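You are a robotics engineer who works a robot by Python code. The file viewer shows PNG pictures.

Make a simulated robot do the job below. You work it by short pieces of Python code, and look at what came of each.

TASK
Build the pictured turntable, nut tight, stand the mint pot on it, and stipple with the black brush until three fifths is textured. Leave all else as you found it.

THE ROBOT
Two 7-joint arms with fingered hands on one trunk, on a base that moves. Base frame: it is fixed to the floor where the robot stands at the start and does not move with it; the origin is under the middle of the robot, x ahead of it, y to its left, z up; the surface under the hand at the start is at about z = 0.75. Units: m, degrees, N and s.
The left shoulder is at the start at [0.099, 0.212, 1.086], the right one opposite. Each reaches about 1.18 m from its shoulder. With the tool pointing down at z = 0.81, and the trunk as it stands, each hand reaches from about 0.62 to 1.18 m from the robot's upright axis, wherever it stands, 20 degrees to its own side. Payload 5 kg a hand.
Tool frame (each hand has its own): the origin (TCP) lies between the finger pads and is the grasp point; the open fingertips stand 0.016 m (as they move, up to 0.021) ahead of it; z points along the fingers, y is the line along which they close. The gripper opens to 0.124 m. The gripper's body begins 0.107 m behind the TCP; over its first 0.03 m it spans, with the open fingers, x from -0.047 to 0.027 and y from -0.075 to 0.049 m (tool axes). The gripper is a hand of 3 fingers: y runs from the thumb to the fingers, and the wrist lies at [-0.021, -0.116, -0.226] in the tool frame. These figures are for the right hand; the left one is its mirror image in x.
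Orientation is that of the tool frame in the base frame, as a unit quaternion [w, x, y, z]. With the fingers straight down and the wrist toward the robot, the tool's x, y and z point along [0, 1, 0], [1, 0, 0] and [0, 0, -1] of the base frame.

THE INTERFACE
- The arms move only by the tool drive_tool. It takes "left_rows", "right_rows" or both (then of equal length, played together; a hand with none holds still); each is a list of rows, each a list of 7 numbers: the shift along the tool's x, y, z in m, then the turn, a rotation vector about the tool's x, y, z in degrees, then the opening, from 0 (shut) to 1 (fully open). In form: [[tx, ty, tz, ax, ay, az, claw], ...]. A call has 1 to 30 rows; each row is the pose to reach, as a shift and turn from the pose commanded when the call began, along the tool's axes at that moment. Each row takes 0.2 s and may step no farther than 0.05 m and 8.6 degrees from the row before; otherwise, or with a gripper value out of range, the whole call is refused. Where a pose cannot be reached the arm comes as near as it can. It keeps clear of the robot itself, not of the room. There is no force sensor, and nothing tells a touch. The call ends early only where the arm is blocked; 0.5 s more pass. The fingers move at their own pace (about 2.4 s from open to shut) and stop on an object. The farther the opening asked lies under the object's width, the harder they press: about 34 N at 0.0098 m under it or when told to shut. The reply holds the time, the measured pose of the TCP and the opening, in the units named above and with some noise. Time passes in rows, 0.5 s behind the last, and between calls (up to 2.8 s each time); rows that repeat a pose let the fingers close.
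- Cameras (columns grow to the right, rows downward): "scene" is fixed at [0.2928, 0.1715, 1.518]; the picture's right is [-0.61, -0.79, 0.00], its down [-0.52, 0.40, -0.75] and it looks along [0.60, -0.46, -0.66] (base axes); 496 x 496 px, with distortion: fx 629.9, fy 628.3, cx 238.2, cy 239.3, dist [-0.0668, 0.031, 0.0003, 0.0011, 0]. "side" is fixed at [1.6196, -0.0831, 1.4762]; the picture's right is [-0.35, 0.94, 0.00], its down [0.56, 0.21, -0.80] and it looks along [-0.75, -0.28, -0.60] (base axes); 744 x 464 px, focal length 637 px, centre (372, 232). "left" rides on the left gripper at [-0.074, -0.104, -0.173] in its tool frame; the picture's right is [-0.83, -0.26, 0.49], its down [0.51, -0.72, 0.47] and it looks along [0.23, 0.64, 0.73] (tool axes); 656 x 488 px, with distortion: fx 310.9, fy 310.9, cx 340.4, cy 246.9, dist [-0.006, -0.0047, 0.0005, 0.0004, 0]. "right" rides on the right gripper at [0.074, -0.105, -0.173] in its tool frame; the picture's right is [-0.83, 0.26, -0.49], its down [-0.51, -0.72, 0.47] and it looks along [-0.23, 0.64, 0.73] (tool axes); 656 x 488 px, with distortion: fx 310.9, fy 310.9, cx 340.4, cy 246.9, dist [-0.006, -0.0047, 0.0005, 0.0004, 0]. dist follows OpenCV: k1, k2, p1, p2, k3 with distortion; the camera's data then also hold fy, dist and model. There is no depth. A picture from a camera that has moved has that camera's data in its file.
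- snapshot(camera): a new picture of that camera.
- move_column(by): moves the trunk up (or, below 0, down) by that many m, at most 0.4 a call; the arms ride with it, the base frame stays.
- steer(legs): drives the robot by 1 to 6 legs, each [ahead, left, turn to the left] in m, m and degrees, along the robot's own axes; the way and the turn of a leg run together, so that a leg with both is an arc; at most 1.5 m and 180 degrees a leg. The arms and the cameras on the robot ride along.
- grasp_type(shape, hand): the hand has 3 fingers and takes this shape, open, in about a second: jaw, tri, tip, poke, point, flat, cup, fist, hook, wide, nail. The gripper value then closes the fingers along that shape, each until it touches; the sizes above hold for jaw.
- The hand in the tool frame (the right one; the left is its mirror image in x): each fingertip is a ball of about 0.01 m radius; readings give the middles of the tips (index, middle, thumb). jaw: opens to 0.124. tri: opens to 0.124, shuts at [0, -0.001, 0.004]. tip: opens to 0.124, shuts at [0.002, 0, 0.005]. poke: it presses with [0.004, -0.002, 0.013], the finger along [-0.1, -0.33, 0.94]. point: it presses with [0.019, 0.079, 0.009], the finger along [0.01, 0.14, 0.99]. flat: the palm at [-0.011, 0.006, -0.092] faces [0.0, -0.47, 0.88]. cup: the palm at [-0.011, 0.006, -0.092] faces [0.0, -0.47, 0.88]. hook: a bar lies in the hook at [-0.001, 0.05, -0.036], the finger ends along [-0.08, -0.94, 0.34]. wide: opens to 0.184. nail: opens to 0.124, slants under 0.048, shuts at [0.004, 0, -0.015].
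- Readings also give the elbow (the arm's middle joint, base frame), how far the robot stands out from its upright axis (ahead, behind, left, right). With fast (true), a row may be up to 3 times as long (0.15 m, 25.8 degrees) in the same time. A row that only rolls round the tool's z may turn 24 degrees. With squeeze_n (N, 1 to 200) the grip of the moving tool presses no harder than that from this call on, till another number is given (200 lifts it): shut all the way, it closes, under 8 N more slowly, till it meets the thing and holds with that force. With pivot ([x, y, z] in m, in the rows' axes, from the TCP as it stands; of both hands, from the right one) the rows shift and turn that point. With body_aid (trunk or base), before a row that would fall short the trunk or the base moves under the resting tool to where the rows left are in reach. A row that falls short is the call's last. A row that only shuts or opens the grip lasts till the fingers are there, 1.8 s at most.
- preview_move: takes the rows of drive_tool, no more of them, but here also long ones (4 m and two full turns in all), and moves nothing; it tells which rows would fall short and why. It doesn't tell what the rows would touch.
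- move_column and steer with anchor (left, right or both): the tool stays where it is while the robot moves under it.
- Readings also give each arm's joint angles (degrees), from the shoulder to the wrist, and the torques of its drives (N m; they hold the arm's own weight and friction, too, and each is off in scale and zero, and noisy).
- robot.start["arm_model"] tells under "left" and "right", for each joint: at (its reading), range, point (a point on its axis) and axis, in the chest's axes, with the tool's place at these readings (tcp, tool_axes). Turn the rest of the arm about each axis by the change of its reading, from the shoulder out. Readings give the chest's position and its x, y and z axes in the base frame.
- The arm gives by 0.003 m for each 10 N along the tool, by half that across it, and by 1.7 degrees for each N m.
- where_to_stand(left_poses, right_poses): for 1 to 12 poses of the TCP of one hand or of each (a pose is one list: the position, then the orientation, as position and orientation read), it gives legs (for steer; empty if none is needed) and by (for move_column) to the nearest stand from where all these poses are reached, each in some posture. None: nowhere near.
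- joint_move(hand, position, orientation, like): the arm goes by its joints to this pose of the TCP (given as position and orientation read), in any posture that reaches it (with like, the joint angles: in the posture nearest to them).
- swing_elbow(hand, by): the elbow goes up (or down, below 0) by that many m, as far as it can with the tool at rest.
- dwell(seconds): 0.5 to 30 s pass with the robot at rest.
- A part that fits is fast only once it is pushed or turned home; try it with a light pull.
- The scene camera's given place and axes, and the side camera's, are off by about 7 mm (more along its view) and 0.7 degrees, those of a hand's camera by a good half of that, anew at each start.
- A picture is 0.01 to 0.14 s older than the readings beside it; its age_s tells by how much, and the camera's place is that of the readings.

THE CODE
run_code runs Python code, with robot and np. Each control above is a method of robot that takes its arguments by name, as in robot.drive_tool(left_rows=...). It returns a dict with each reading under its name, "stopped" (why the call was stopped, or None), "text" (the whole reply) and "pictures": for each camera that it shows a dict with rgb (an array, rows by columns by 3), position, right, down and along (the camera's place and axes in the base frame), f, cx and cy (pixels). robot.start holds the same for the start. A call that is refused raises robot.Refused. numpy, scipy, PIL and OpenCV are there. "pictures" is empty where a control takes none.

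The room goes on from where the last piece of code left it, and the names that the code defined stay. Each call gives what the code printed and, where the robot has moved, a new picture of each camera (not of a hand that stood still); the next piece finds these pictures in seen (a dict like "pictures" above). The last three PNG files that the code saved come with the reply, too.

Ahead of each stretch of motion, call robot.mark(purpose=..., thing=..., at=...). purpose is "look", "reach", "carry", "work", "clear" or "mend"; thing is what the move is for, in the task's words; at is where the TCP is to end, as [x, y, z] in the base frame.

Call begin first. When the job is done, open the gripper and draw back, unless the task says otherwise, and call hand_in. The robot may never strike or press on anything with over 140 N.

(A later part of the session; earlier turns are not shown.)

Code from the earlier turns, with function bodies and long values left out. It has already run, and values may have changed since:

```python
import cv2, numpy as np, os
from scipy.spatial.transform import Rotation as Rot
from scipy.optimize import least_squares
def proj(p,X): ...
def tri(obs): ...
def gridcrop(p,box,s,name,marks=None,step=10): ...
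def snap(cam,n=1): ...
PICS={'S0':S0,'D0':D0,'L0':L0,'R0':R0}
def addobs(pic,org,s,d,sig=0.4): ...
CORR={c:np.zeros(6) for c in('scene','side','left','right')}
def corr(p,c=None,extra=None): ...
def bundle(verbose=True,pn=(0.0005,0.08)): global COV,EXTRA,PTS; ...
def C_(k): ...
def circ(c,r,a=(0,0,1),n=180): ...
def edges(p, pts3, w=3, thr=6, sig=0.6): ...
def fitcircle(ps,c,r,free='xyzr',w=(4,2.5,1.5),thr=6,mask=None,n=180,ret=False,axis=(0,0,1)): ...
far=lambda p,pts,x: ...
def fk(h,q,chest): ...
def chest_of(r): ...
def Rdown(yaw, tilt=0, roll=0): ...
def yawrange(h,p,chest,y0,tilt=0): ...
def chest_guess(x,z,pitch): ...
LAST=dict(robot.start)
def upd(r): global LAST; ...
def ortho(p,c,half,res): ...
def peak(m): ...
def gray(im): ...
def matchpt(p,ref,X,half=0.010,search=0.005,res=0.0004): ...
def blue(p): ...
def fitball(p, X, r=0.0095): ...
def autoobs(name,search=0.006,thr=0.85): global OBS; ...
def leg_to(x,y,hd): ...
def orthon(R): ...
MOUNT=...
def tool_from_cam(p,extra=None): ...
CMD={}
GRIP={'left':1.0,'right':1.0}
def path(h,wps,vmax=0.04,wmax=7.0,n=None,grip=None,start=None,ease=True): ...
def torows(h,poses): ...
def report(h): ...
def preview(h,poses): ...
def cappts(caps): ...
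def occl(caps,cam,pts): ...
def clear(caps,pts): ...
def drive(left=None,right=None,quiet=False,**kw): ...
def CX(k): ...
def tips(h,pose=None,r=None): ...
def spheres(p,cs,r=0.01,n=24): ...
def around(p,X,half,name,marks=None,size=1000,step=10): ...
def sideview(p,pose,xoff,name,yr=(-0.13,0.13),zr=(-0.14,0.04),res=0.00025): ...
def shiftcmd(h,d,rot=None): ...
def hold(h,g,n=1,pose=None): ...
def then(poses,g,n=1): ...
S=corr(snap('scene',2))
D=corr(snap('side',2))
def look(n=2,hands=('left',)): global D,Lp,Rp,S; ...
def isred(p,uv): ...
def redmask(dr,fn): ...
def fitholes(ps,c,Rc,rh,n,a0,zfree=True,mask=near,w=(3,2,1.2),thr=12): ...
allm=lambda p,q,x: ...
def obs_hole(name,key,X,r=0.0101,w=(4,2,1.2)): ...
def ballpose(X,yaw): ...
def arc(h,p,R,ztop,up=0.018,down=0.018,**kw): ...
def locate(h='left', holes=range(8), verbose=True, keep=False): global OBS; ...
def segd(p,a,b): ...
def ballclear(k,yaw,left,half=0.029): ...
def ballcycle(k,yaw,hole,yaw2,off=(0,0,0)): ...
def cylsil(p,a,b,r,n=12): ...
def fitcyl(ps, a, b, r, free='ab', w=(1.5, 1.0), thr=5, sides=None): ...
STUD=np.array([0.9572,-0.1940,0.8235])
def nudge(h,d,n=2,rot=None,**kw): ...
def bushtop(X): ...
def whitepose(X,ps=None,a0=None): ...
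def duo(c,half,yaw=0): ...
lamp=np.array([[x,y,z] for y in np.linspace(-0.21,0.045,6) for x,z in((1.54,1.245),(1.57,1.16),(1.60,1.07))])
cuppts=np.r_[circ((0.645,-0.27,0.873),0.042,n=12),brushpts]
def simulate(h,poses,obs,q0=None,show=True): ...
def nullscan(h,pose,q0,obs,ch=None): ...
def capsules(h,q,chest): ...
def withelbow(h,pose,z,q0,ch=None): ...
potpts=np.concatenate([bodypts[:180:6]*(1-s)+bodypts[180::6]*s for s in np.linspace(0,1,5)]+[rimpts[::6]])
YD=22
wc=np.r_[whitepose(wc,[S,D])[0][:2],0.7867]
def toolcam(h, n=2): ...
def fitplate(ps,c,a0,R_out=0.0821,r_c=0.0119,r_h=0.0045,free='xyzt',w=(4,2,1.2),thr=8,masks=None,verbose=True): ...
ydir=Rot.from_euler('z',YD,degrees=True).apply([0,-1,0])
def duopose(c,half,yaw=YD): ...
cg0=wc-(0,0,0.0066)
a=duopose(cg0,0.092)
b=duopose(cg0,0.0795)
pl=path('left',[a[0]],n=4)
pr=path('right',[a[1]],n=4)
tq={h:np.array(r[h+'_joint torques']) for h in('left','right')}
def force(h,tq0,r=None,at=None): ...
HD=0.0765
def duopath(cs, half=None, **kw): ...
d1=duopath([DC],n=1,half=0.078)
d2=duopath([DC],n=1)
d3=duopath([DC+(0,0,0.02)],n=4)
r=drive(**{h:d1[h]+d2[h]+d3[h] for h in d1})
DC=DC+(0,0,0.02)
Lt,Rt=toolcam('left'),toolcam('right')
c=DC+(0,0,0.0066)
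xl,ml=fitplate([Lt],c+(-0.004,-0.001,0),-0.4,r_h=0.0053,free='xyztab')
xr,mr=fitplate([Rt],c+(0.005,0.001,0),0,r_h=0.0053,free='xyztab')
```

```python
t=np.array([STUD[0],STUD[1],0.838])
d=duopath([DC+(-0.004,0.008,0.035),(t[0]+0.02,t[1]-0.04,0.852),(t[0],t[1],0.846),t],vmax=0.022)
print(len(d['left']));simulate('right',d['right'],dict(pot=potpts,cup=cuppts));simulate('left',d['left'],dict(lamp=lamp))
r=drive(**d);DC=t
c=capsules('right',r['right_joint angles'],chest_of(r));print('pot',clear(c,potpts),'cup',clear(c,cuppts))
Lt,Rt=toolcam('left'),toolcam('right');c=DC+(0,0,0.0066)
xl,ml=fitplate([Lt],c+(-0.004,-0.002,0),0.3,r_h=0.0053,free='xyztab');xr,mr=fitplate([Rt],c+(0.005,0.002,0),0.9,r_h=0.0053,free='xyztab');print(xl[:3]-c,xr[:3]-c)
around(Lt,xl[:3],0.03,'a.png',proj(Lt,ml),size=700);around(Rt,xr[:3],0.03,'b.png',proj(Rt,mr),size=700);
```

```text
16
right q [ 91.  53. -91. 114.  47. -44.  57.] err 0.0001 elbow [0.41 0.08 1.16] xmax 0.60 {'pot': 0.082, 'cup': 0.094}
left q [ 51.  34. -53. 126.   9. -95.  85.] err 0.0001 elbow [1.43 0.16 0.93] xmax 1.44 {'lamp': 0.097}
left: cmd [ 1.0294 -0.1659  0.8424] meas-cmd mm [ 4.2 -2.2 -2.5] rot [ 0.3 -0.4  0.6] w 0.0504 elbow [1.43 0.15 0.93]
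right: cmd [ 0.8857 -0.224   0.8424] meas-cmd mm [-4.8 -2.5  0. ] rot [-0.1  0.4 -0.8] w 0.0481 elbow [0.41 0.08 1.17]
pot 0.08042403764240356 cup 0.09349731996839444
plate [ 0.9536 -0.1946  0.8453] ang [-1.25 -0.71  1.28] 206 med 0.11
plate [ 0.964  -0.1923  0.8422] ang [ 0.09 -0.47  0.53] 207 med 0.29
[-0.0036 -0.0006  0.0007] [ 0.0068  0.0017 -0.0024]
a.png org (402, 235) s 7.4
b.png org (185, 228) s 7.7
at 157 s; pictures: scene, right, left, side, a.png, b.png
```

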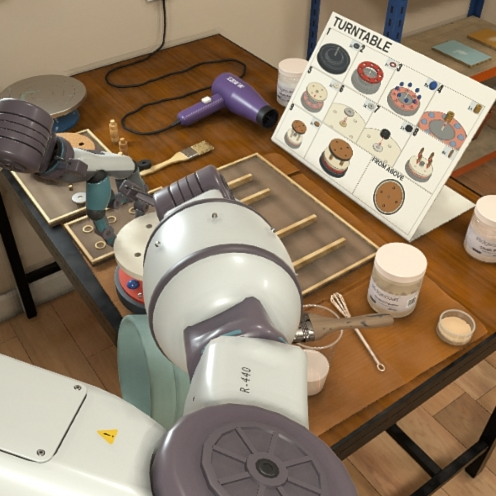

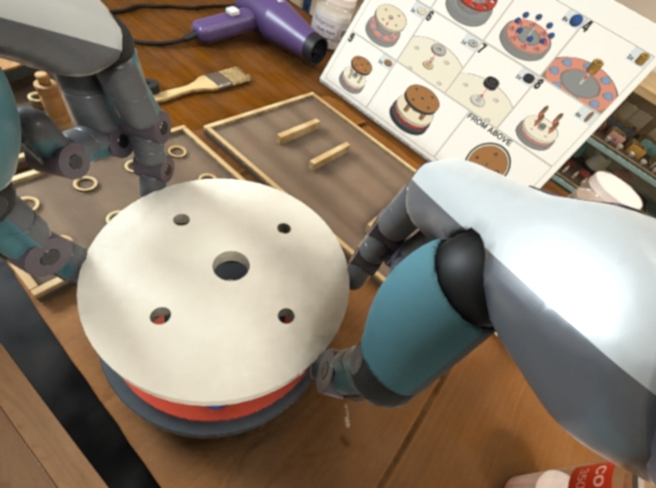

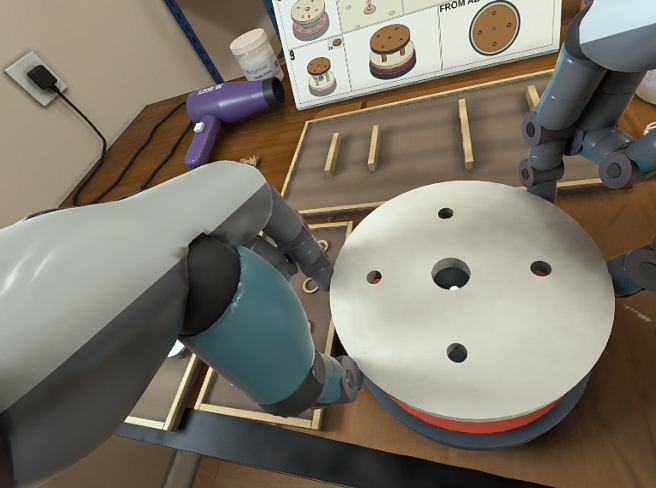

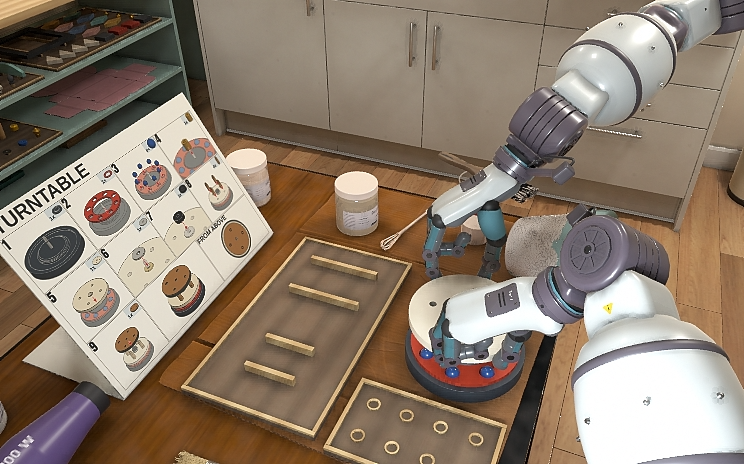

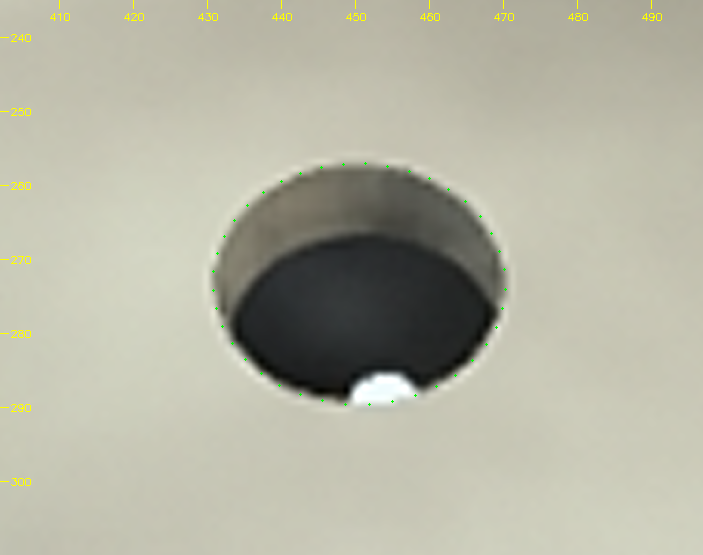

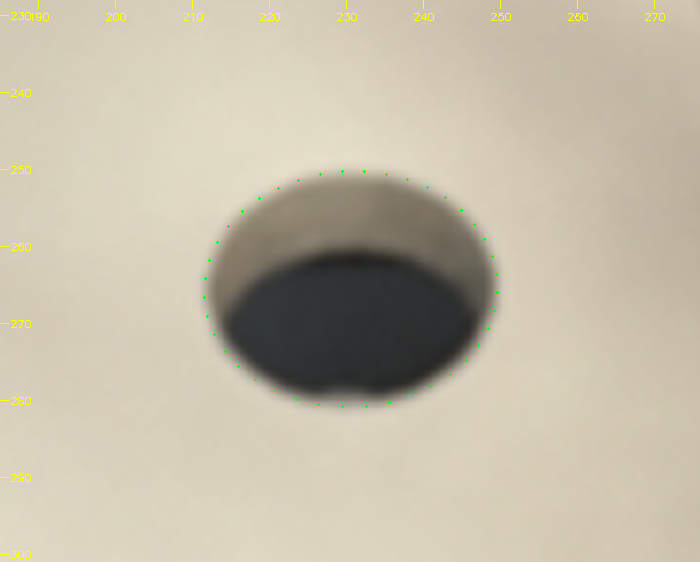

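```python
t=DC+(-0.001,0,-0.021)
r=drive(**duopath([t],n=4));DC=t
Lt,Rt=toolcam('left',3),toolcam('right',3);c=DC+(0,0,0.0066)
xl,ml=fitplate([Lt],c+(-0.004,-0.001,0),-1,r_h=0.0053,free='xyztab');xr,mr=fitplate([Rt],c+(0.006,0.002,-0.002),0.,r_h=0.0053,free='xyztab');print(xl[:3]-c,xr[:3]-c)
ol=around(Lt,xl[:3],0.02,'a.png',proj(Lt,ml),size=700,step=5);orr=around(Rt,xr[:3],0.02,'b.png',proj(Rt,mr),size=700,step=5);
look(2,());around(D,c,0.12,'c.png')
```

```text
left: cmd [ 1.0284 -0.1659  0.8214] meas-cmd mm [ 4.5 -1.  -1.3] rot [ 0.3 -0.4  0.6] w 0.0499 elbow [1.43 0.17 0.93]
right: cmd [ 0.8847 -0.224   0.8214] meas-cmd mm [-5.3 -0.7  1.3] rot [ 0.1  0.4 -0.8] w 0.049 elbow [0.41 0.08 1.15]
plate [ 0.9525 -0.1945  0.8243] ang [-1.24 -0.82  1.26] 207 med 0.10
plate [ 0.9631 -0.1919  0.8214] ang [ 0.02 -0.65  0.64] 209 med 0.32
[-0.0037 -0.0005  0.0007] [ 0.0069  0.0021 -0.0022]
a.png org (418, 247) s 11.1
b.png org (200, 240) s 11.6
c.png org (383, 254) s 6.0
at 158 s; pictures: scene, right, left, side, a.png, b.png, c.png
```

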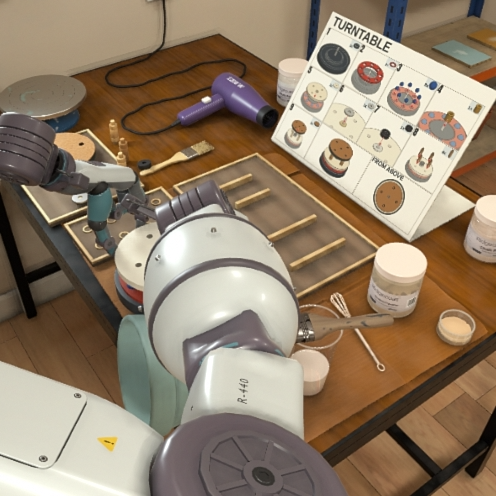

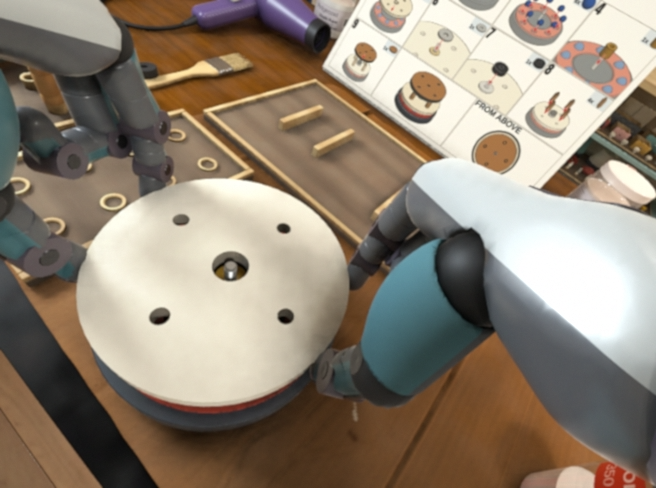

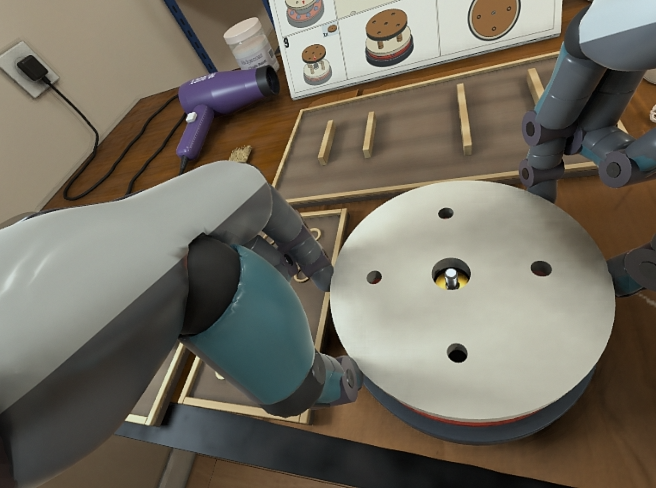

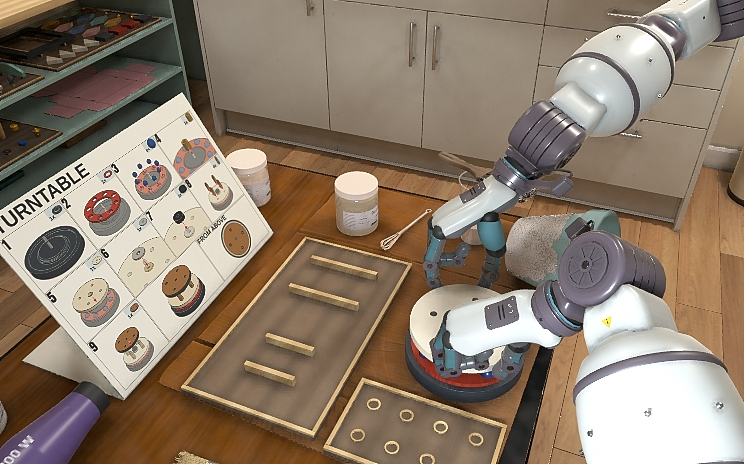

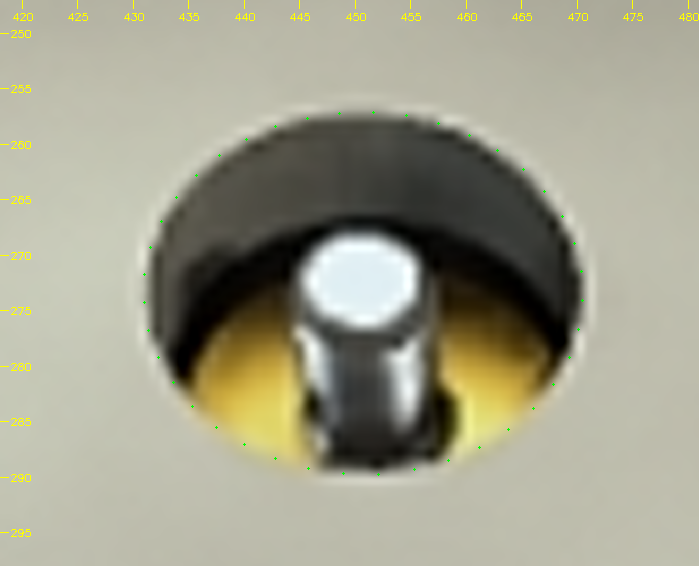

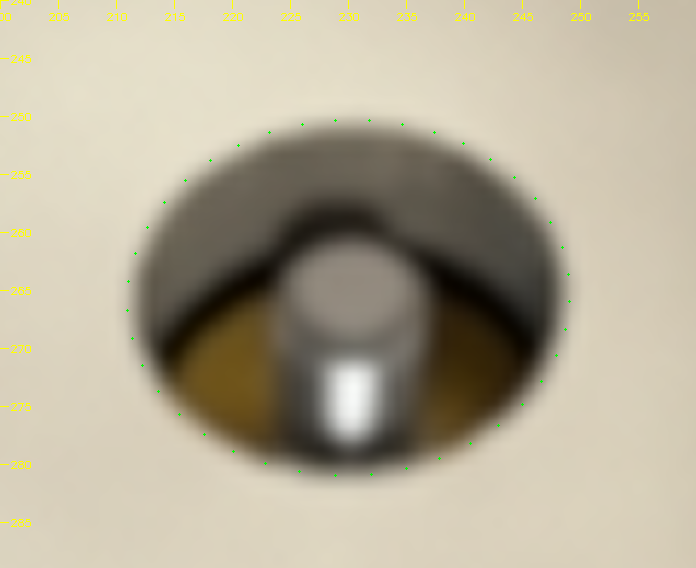

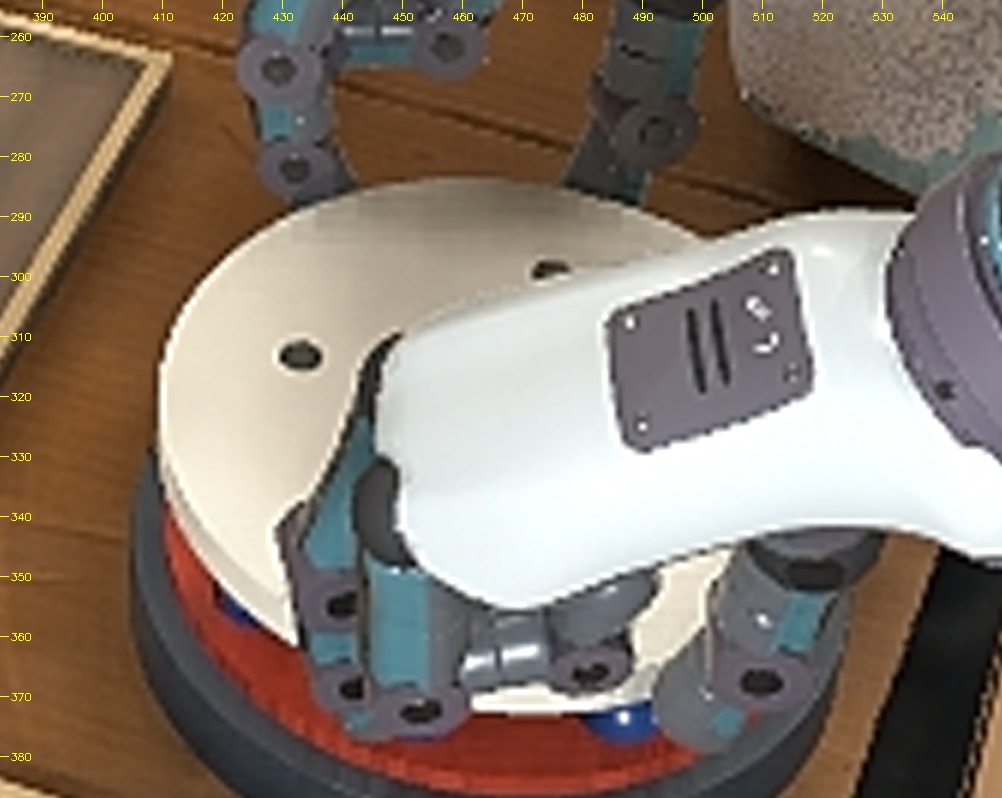

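```python
tq={h:np.array(LAST[h+'_joint torques']) for h in('left','right')}
t=DC+(0,0,-0.009)
r=drive(**duopath([t],n=4));DC=t
print([force(h,tq[h]).round(1) for h in tq])
Lt=toolcam('left',1);c=DC+(0,0,0.0066);xl,ml=fitplate([Lt],c+(-0.004,-0.001,0),-1,r_h=0.0053,free='xyztab');print(xl[:3]-c)
if xl[2]-c[2]<0.0025:
    t=DC+(0,0,-0.0115)
    r=drive(**duopath([t],n=4));DC=t
    print([force(h,tq[h]).round(1) for h in tq])
    Lt=toolcam('left',2);c=DC+(0,0,0.0066);xl,ml=fitplate([Lt],c+(-0.004,-0.001,0),-1,r_h=0.0053,free='xyztab');print(xl[:3]-c)
    around(Lt,xl[:3],0.025,'a.png',proj(Lt,ml),size=700,step=5)
```

```text
left: cmd [ 1.0284 -0.1659  0.8124] meas-cmd mm [ 2.8 -1.7 -2.2] rot [ 0.3 -0.4  0.5] w 0.0506 elbow [1.43 0.17 0.92]
right: cmd [ 0.8847 -0.224   0.8124] meas-cmd mm [-6.6 -1.5 -0.5] rot [-0.1  0.4 -0.7] w 0.0502 elbow [0.41 0.08 1.15]
[array([ 0.5,  0.5, -0.2]), array([ 0.1, -2. , -1.8])]
plate [ 0.9526 -0.1951  0.8151] ang [-1.09 -0.71  1.07] 211 med 0.11
[-0.0036 -0.0011  0.0005]
left: cmd [ 1.0284 -0.1659  0.8009] meas-cmd mm [ 4.6 -2.4  1.9] rot [ 0.3 -0.3  0.4] w 0.0501 elbow [1.43 0.17 0.92]
right: cmd [ 0.8847 -0.224   0.8009] meas-cmd mm [-5.7 -2.1  2.7] rot [ 0.   0.4 -0.6] w 0.0498 elbow [0.41 0.08 1.14]
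[array([ 2. ,  1.8, -3.5]), array([-0.9, -1.3, -3.6])]
plate [ 0.9521 -0.1947  0.8035] ang [-1.23 -0.16  0.34] 201 med 0.11
[-0.0041 -0.0007  0.0004]
a.png org (411, 241) s 8.9
at 160 s; pictures: scene, right, left, side, a.png
```

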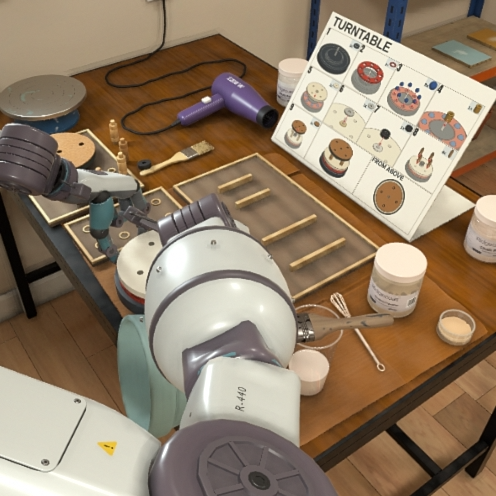

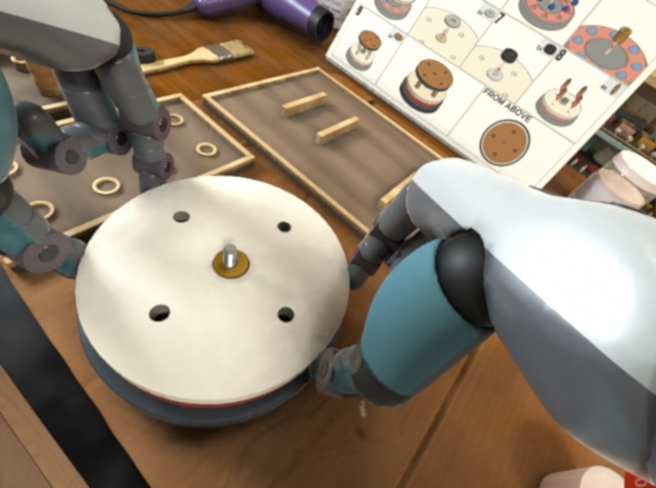

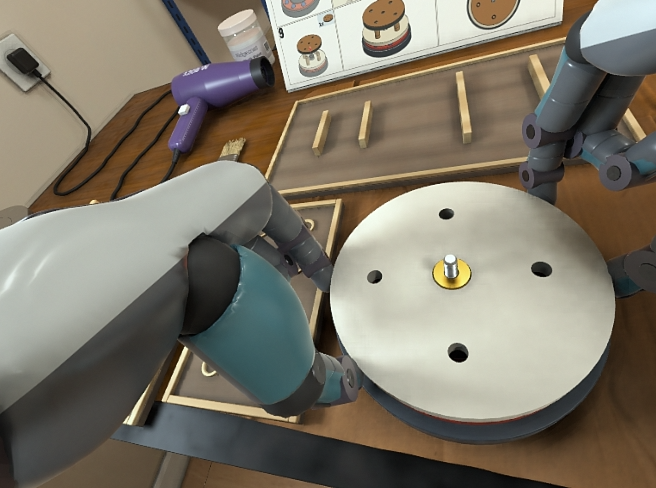

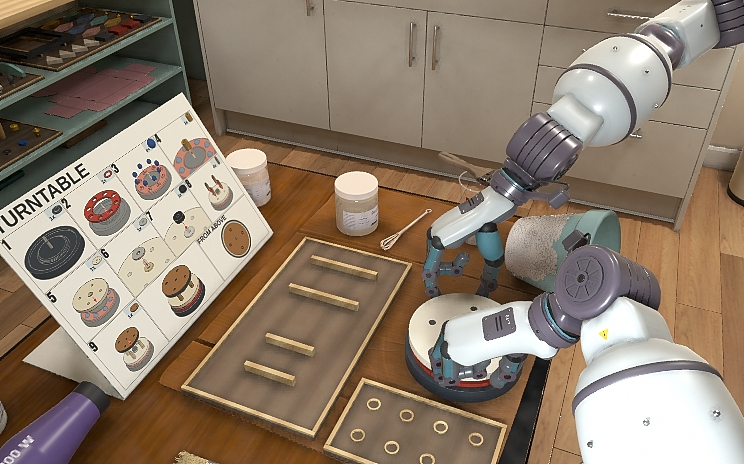

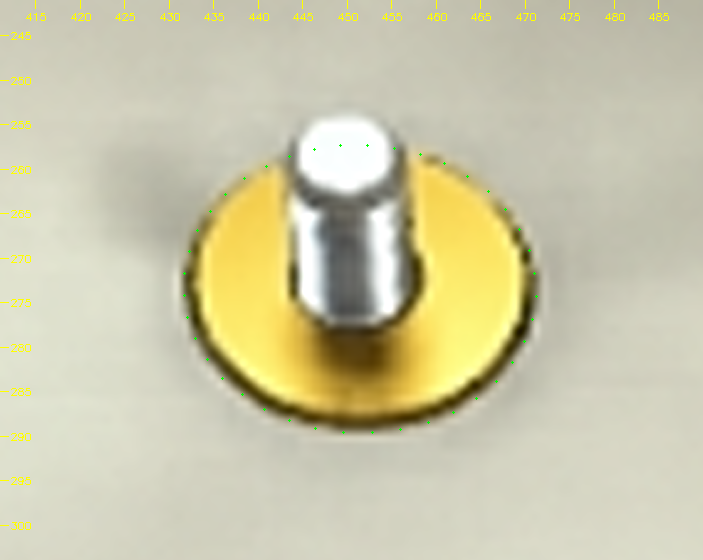

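```python
PTS['washer']=np.array([1.2441,-0.1736,0.7666])
wf=fitcircle([C_('S0'),CX('L2'),CX('L0')],PTS['washer'],0.0155,w=(2,1.2),n=60,mask=far);print(wf)
robot.mark(purpose='clear',thing='white plate',at=[1.05,-0.158,0.85])
a=duopose(DC+(0,0,0.001),0.095)
pl0=path('left',[a[0]],n=3);pr0=path('right',[a[1]],n=3)
mid=(np.array([0.74,-0.34,1.09]),Rdown(-80,0,8))
pr=pr0+path('right',[(a[1][0]+(-0.003,-0.005,0.05),None),((0.82,-0.29,1.0),Rdown(-74,0,10)),mid],start=a[1],vmax=0.04)
R=Rdown(-75);p=PTS['washer']+(0,0,0.035)
pl=pl0+path('left',[(a[0][0]+(0.005,0.003,0.04),None),((1.20,-0.16,0.86),Rdown(-73,0,-3)),(p+(0,0,0.02),R),(p,R)],start=a[0],vmax=0.035,grip=0.044/0.124)
simulate('right',pr,dict(pot=potpts,cup=cuppts));simulate('left',pl,dict(lamp=lamp))
POST={'P1':tri([(C_('S0'),(584/6,110+348/6)),(CX('L2'),(340+564/4.5,110+355/4.5))]),'P2':tri([(C_('S0'),(719/6,110+255/6)),(CX('L2'),(340+589/4.5,110+238/4.5))]),'P3':tri([(C_('S0'),(731/6,110+171/6)),(CX('L2'),(340+524/4.5,110+174/4.5))]),'P4':tri([(C_('S0'),(672/6,110+62/6)),(CX('L2'),(340+412/4.5,110+126/4.5))])}
for k,v in POST.items(): print(k,v)
```

```text
(array([ 1.2442, -0.1733,  0.7672,  0.0158]), (90, 0.08))
right q [112.  59. -85. 105.  73. -60.  43.] err 0.0002 elbow [0.37 0.1  1.28] xmax 0.41 {'pot': 0.058, 'cup': 0.052}
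left q [ 47.  56. -47. 123.  20. -79.  71.] err 0.0002 elbow [1.57 0.23 1.03] xmax 1.57 {'lamp': 0.053}
P1 (array([ 1.2409, -0.2188,  0.8189]), [array([ 0.1, -0.1]), array([-0. ,  0.1])])
P2 (array([ 1.2651, -0.2811,  0.8164]), [array([ 0., -0.]), array([-0.,  0.])])
P3 (array([ 1.3204, -0.3155,  0.808 ]), [array([ 0., -0.]), array([-0. ,  0.1])])
P4 (array([ 1.3959, -0.3332,  0.8088]), [array([-0. ,  0.1]), array([ 0. , -0.1])])
at 160 s; pictures: none, as the robot has not moved
```

```python
POST={k:v[0] for k,v in POST.items()}
def fingerpts(pose,w,shape='tip',s=1):
    P0,R0=pose;wp=max(w+0.017,0.042)
    ch_=[([(0,w,0.005),(-0.001,w+0.009,-0.012),(-0.004,wp,-0.037),(-0.008,0.045,-0.09)],0.0115),
         ([(0,-w,0.004),(0,-w-0.008,-0.02),(0,-max(w+0.004,0.04),-0.058),(0,-0.035,-0.11)],0.0145)]
    if shape=='tip': ch_.append(([(0.016,0.045,-0.09),(0.016,0.042,-0.04),(0.015,0.008,-0.036),(0.013,-0.004,-0.057)],0.0115))
    else:
        ch_[0]=([(x-0.008,y,z) for x,y,z in ch_[0][0][:2]]+[(-0.008,wp,-0.037),(-0.008,0.045,-0.09)],0.0115)
        ch_.append(([(0.016,w,0.005),(0.016,w+0.012,-0.012),(0.016,wp+0.01,-0.04),(0.016,0.045,-0.09)],0.0115))
    P_=[];r_=[]
    for pts,r in ch_:
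        for a,b in zip(pts[:-1],pts[1:]):
            for t in np.linspace(0,1,5): P_.append(np.array(a)*(1-t)+np.array(b)*t);r_.append(r)
    return P0+(np.array(P_)*[s,1,1])@R0.T,np.array(r_)
def postclear(pose,w,names,shape='tip'):
    P_,r_=fingerpts(pose,w,shape);m=1
    for k in names:
        a=POST[k]-(0,0,0.008);b=POST[k]-(0,0,0.055)
        m=min(m,min(segd(p,a,b)-r-0.0095 for p,r in zip(P_,r_)))
    return m
ql=simulate('left',pl[:10],{},show=False)
for yaw in(-180,-165,-150,-50,-40,-30,-20,-10):
    R=Rdown(yaw);p=PTS['washer']+(0,0,0.0065)
    print(yaw,'posts %.3f'%postclear((p,R),0.03,POST),end=' ')
    simulate('left',path('left',[(a[0][0]+(0.005,0.003,0.04),None),(p+(0,0,0.07),R),(p,R)],start=a[0]),dict(lamp=lamp))
```

```text
-180 posts 0.010 left q [ 66.  59. -63.  98. 100. -60. -67.] err 0.0002 elbow [1.58 0.18 1.1 ] xmax 1.61 {'lamp': -0.034}
-165 posts 0.007 left q [ 64.  62. -62. 103.  94. -51. -50.] err 0.0002 elbow [1.6 0.2 1.1] xmax 1.62 {'lamp': -0.033}
-150 posts 0.001 left q [ 62.  64. -62. 107.  82. -44. -29.] err 0.0002 elbow [1.61 0.21 1.11] xmax 1.62 {'lamp': -0.025}
-50 posts 0.010 left q [ 46.  47. -47. 119.  11. -97.  88.] err 0.0002 elbow [1.52 0.22 0.97] xmax 1.53 {'lamp': 0.081}
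-40 posts 0.016 left q [  46.   44.  -45.  118.   10. -104.   94.] err 0.0001 elbow [1.5  0.21 0.96] xmax 1.51 {'lamp': 0.097}
-30 posts 0.021 left q [  58.   47.  -60.  116.   19. -108.  112.] err 0.0002 elbow [1.52 0.16 1.  ] xmax 1.53 {'lamp': 0.038}
-20 posts 0.026 left q [  74.   48.  -78.  113.   32. -109.  131.] err 0.0002 elbow [1.52 0.1  1.07] xmax 1.54 {'lamp': -0.007}
-10 posts 0.031 left q [  84.   47.  -90.  111.   43. -109.  146.] err 0.0001 elbow [1.51 0.07 1.11] xmax 1.53 {'lamp': -0.043}
at 160 s; pictures: none, as the robot has not moved
```

```python
WASH=np.array([1.2442,-0.1734,0.7670]);R=Rdown(-42);p=WASH+(0,0,0.028)
robot.mark(purpose='clear',thing='white plate',at=[float(x) for x in a[0][0]])
r=drive(left=pl0,right=pr0)
robot.mark(purpose='reach',thing='washer',at=[float(x) for x in WASH])
pr=path('right',[(a[1][0]+(-0.003,-0.005,0.05),None),((0.82,-0.29,1.0),Rdown(-74,0,10)),mid],vmax=0.04)
pl=path('left',[(a[0][0]+(0.005,0.003,0.035),None),((1.18,-0.15,0.85),Rdown(-52,0,-3)),(p+(-0.003,0.003,0.03),R),(p,R)],vmax=0.035,grip=0.045/0.124)
print(min(postclear(x[:2],0.034,POST) for x in pl));simulate('left',pl,dict(lamp=lamp))
r=drive(left=pl,right=pr);print(r['left_fingertips'])
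look(2,());Lt=toolcam('left')
wl=fitcircle([Lt],WASH,0.0158,free='xy',w=(4,2,1.2),n=60,mask=far);print(wl,wl[0][:3]-WASH)
around(Lt,WASH,0.07,'a.png',proj(Lt,circ(wl[0][:3],0.0158,n=40)))
xw,mw=fitplate([S,D],np.r_[STUD[:2],0.805],-1,r_h=0.0053,r_c=None,free='xyztab')
around(D,xw[:3],0.11,'b.png',proj(D,mw))
```

```text
left: cmd [ 1.0456 -0.159   0.8019] meas-cmd mm [-1.1 -1.8 -0.9] rot [ 0.3 -0.1  0. ] w 0.0505 elbow [1.45 0.18 0.93]
right: cmd [ 0.8676 -0.2309  0.8019] meas-cmd mm [-2.1  0.5  0.9] rot [ 0.2  0.1 -0.3] w 0.0466 elbow [0.41 0.09 1.15]
0.01546009841322219
left q [  47.   44.  -44.  120.   11. -105.   92.] err 0.0001 elbow [1.51 0.21 0.96] xmax 1.51 {'lamp': 0.102}
left: cmd [ 1.2442 -0.1734  0.795 ] meas-cmd mm [-0.7 -1.4 -2.1] rot [0. 0. 0.] w 0.044 elbow [1.5  0.21 0.96]
right: cmd [ 0.74 -0.34  1.09] meas-cmd mm [1.3 0.6 1. ] rot [-0.   0.1 -0.1] w 0.0477 elbow [0.37 0.1  1.28]
[[-0.001, 0.0317, 0.0051], [0.0125, -0.0051, -0.0575], [0.001, -0.0324, 0.0038]]
(array([ 1.248 , -0.1748,  0.767 ,  0.0158]), (30, 0.18)) [ 0.0038 -0.0014  0.    ]
a.png org (257, 254) s 5.2
plate [ 0.9582 -0.1957  0.8045] ang [1.92 0.01 0.14] 264 med 0.17
b.png org (388, 270) s 6.6
at 164 s; pictures: scene, right, left, side, a.png, b.png
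```

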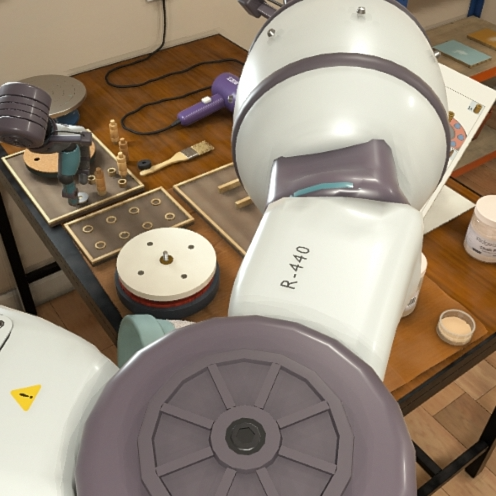

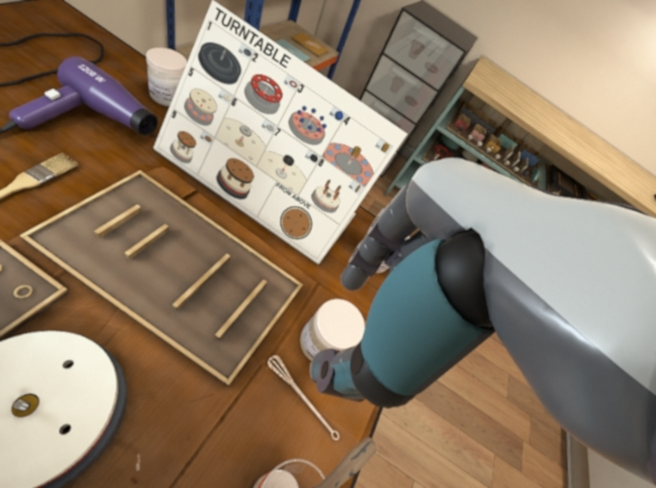

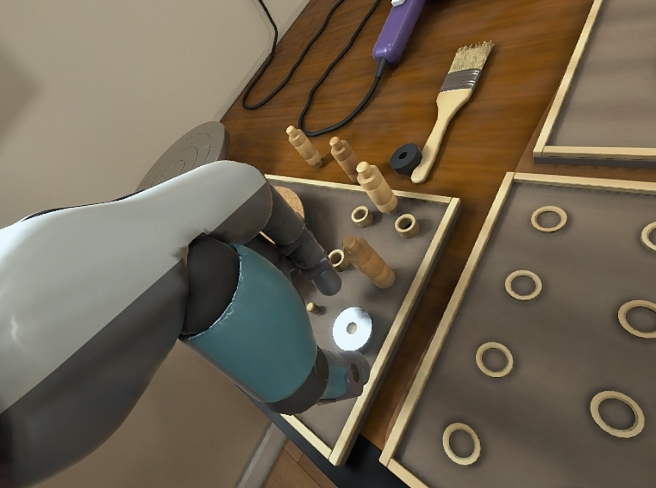

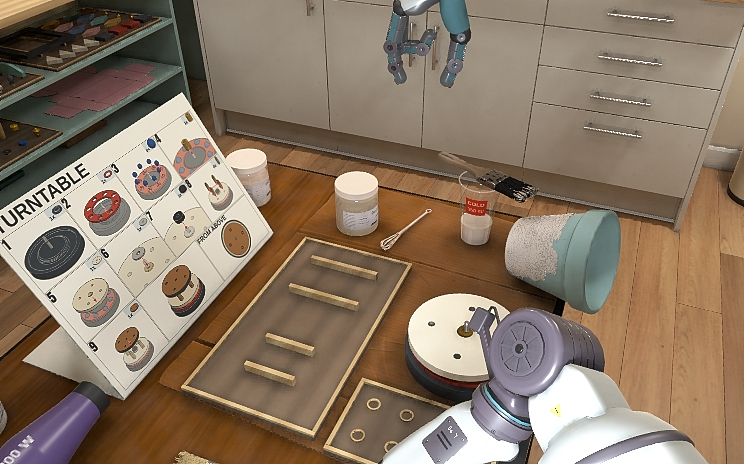

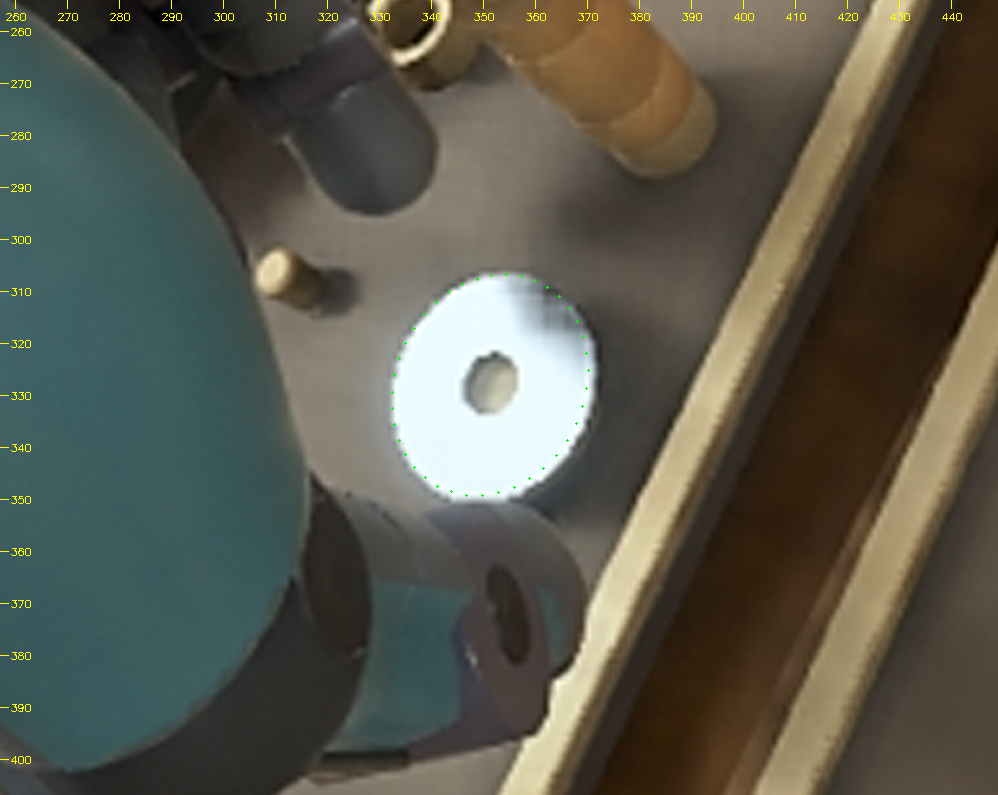

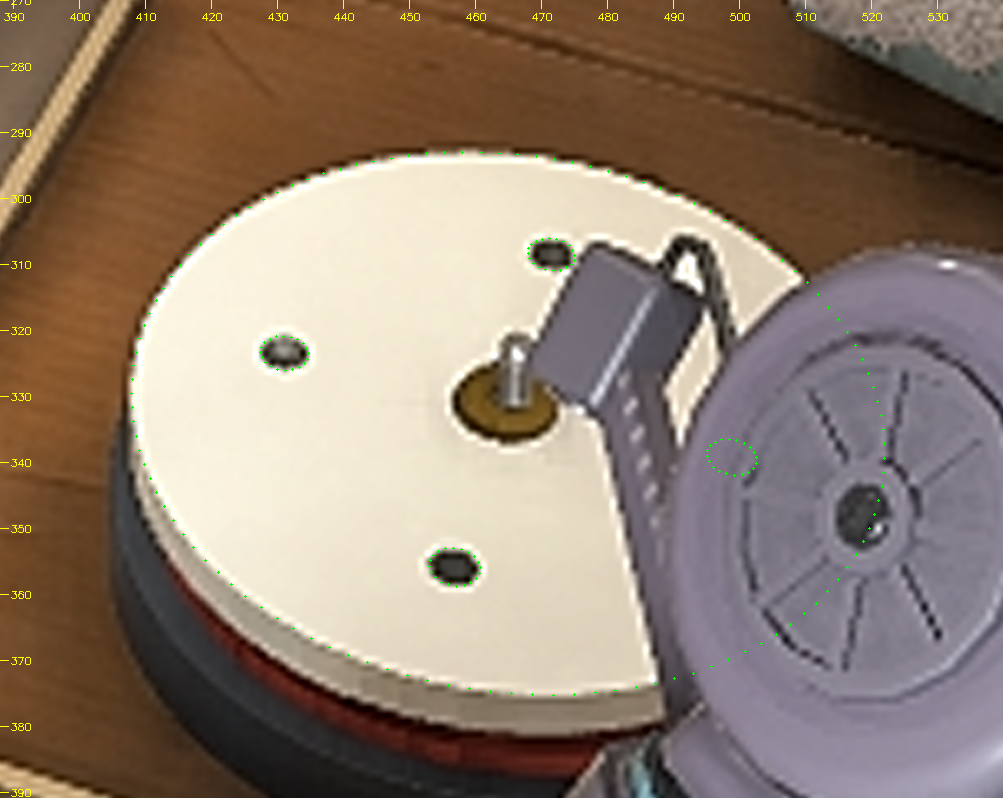

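```python
PICS['L7']=snap('left',3)
o7=around(corr(PICS['L7']),(1.29,-0.28,0.78),0.11,'a.png',size=1400)
gridcrop(PICS['L7'],(380,120,450,200),12,'b.png',step=5);
```

```text
a.png org (234, 94) s 5.6
at 164 s; pictures: a.png, b.png
```

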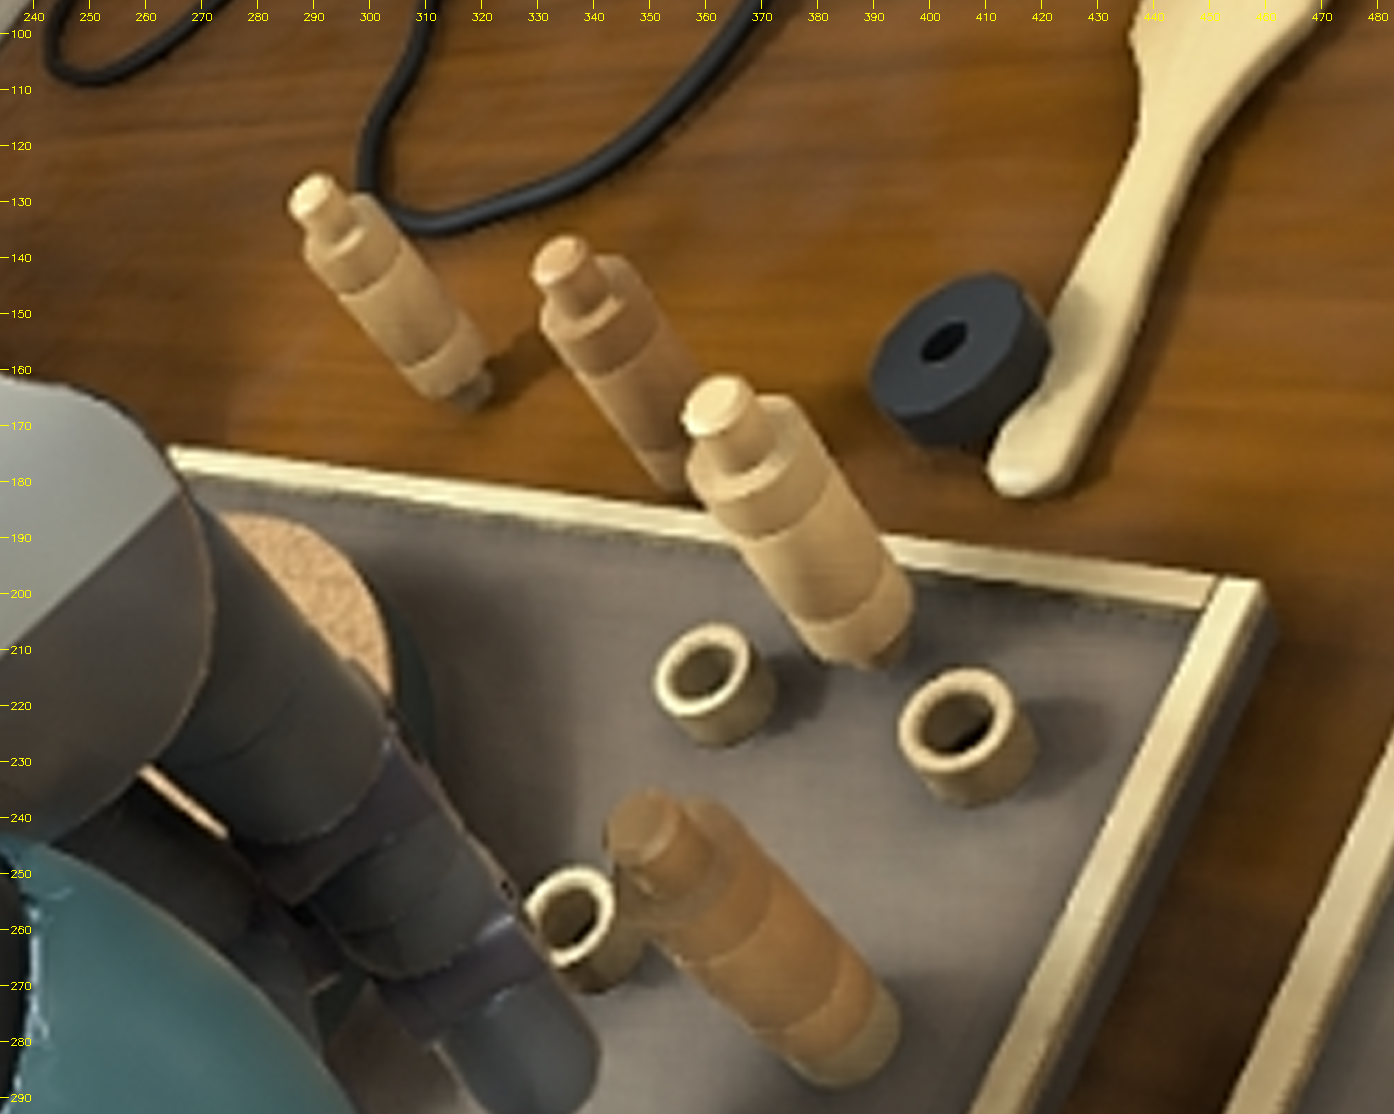

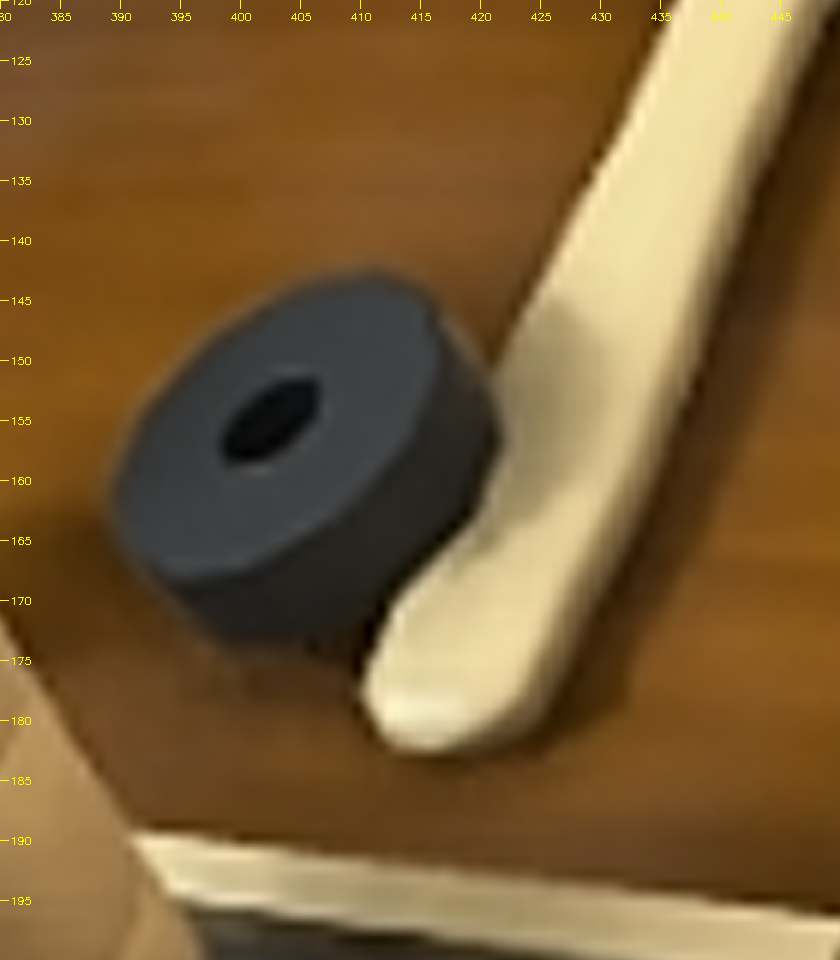

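```python
addobs('L7',(234,94),5.6,dict(P4=(312,196),P3=(560,261),P2=(716,405),P1=(644,823),cup2=(703,671),cup3=(957,721),cup1=(566,913),nut=(944,341)),0.35)
addobs('L7',(257,254),5.2,dict(pin=(274,273),washer=(491,383)),0.35)
addobs('S0',(0,110),6,dict(P1=(584,348),P2=(719,255),P3=(731,171),P4=(672,62),cup2=(665,360)),0.5)
addobs('L2',(340,110),4.5,dict(P1=(564,355),P2=(589,238),P3=(524,174),P4=(412,126),cup1=(496,395),cup2=(549,322),cup3=(639,346),nut=(649,217),pin=(441,469),washer=(529,501),bush=(427,581)),0.4)
sd=bundle(False)
for k in('P1','P2','P3','P4','nut','washer','pin','cup1','stud','Hc'): print(k,PTS[k],(sd[k]*1e3).round(1))
print({c:(np.round(v[:3]*1e3,1),np.round(np.degrees(v[3:]),2)) for c,v in CORR.items()})
pose=tool_from_cam(PICS['L7'],EXTRA['L7']);print((pose[0]-CMD['left'][0])*1e3)
L7=CX('L7')
nf=fitcircle([L7,CX('L2'),C_('S0')],PTS['nut'],0.014,free='xyzrab',w=(3,2,1.2),thr=4,n=60);print(nf,np.degrees(nf[0][4:]))
wl=fitcircle([L7,C_('S0'),CX('L2')],PTS['washer'],0.0158,free='xyzr',w=(2,1.2),n=60,mask=far);print(wl)
x=nf[0];Rn=Rot.from_rotvec([x[4],x[5],0]);mk=np.r_[x[:3]+Rn.apply(circ((0,0,0),x[3],n=40)),x[:3]+Rn.apply(circ((0,0,-0.011),x[3],n=40))]
gridcrop(PICS['L7'],(380,120,450,200),9,'b.png',proj(L7,mk),step=5);around(C_('S0'),x[:3],0.04,'a.png',proj(C_('S0'),mk),size=700)
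```

```text
P1 [ 1.2413 -0.2187  0.8189] [1.6 1.  2.7]
P2 [ 1.2659 -0.2807  0.8162] [2.  1.6 2.8]
P3 [ 1.3216 -0.3153  0.8077] [2.3 1.8 2.7]
P4 [ 1.3973 -0.3329  0.8087] [2.5 1.7 2.6]
nut [ 1.2776 -0.3374  0.7635] [1.1 1.  2.2]
washer [ 1.245  -0.173   0.7671] [0.8 0.7 2.1]
pin [ 1.2918 -0.1742  0.766 ] [1.1 0.8 2.2]
cup1 [ 1.2917 -0.2212  0.7662] [1.3 0.9 2.3]
stud [ 0.958  -0.1936  0.823 ] [0.6 0.5 2. ]
Hc [ 1.392  -0.2002  0.7846] [1.  0.9 2.1]
{'scene': (array([ 3.8, -0.5, -6. ]), array([-0.54, -0.1 , -0.73])), 'side': (array([-1.6, -0.4,  2.1]), array([ 0.02, -0.25,  0.25])), 'left': (array([ 2.7, -3.7,  3. ]), array([ 0.07, -0.6 , -0.09])), 'right': (array([-1.7, -1.2, -0.2]), array([0.06, 0.07, 0.06]))}
[-0.9996  1.3546 -1.256 ]
(array([ 1.2773, -0.337 ,  0.7637,  0.0148, -0.0253,  0.1774]), (174, 0.13)) [-1.4495 10.1616]
(array([ 1.2449, -0.1728,  0.7677,  0.0161]), (90, 0.14))
a.png org (124, 146) s 18.4
at 164 s; pictures: b.png, a.png
```

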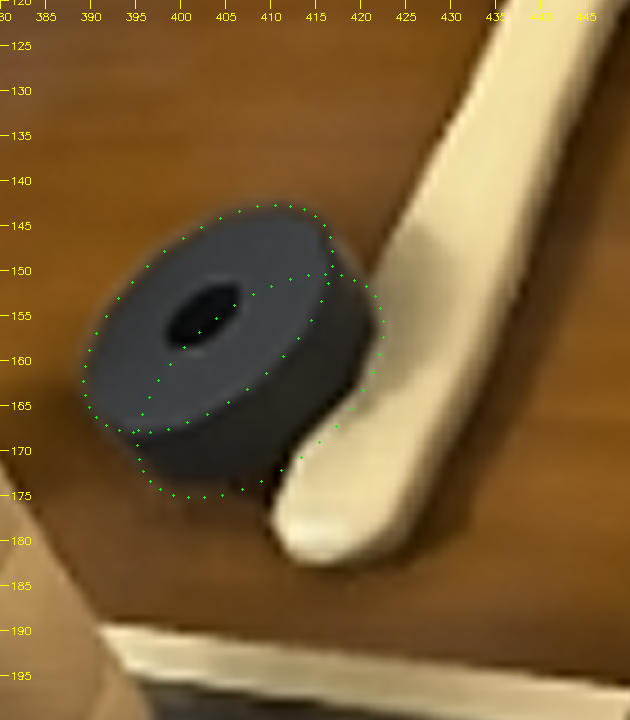

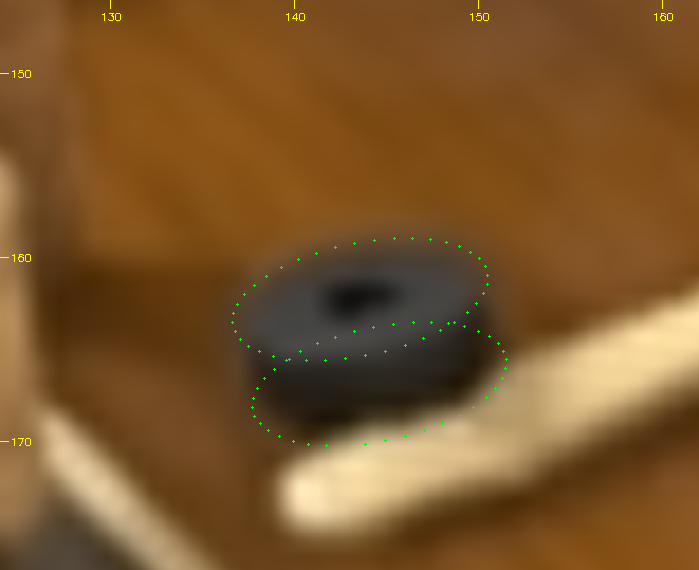

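```python
WASH=wl[0][:3].copy();POST={k:PTS[k].copy() for k in POST}
shiftcmd('left',(-0.0009,0.0008,-0.001))
R=Rdown(-49);g=np.r_[WASH[:2],0.7738]-R@[-0.0003,-0.0008,0]
print(postclear((g,R),0.029,POST))
pl=path('left',[(g+(0,0,0.010),R),(g,R)],n=3,grip=0.040/0.124)
r=drive(left=then(pl,0.0),squeeze_n=7);print(r['left_fingertips'])
Lt=toolcam('left');around(Lt,WASH,0.045,'a.png',proj(Lt,circ(WASH,0.0161,n=40)),size=700)
robot.mark(purpose='carry',thing='washer onto the stud',at=[0.958,-0.194,0.82])
r=drive(left=path('left',[(g+(0,0,0.024),None)],n=3));print(r['left_fingertips'])
Lt=toolcam('left');around(Lt,WASH+(0,0,0.024),0.045,'b.png',proj(Lt,circ(WASH+(0,0,0.024),0.0161,n=40)),size=700)
```

```text
0.011390492894734287
left: cmd [ 1.2457 -0.1732  0.7738] meas-cmd mm [-1.5 -2.3  5.1] rot [ 0.2  0.1 -0.1] w 0.0198 elbow [1.52 0.21 0.97]
[[-0.0033, 0.0162, 0.0052], [0.0123, -0.0042, -0.0624], [0.0008, -0.0267, 0.0037]]
a.png org (273, 269) s 5.3
left: cmd [ 1.2457 -0.1732  0.7978] meas-cmd mm [ 0.  -2.7  2.2] rot [ 0.  -0.1 -0. ] w 0.0094 elbow [1.52 0.21 0.98]
[[-0.0021, 0.0122, 0.0048], [0.0124, -0.0041, -0.0574], [0.001, -0.0175, 0.0026]]
b.png org (273, 269) s 5.3
at 168 s; pictures: scene, left, side, a.png, b.png
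```

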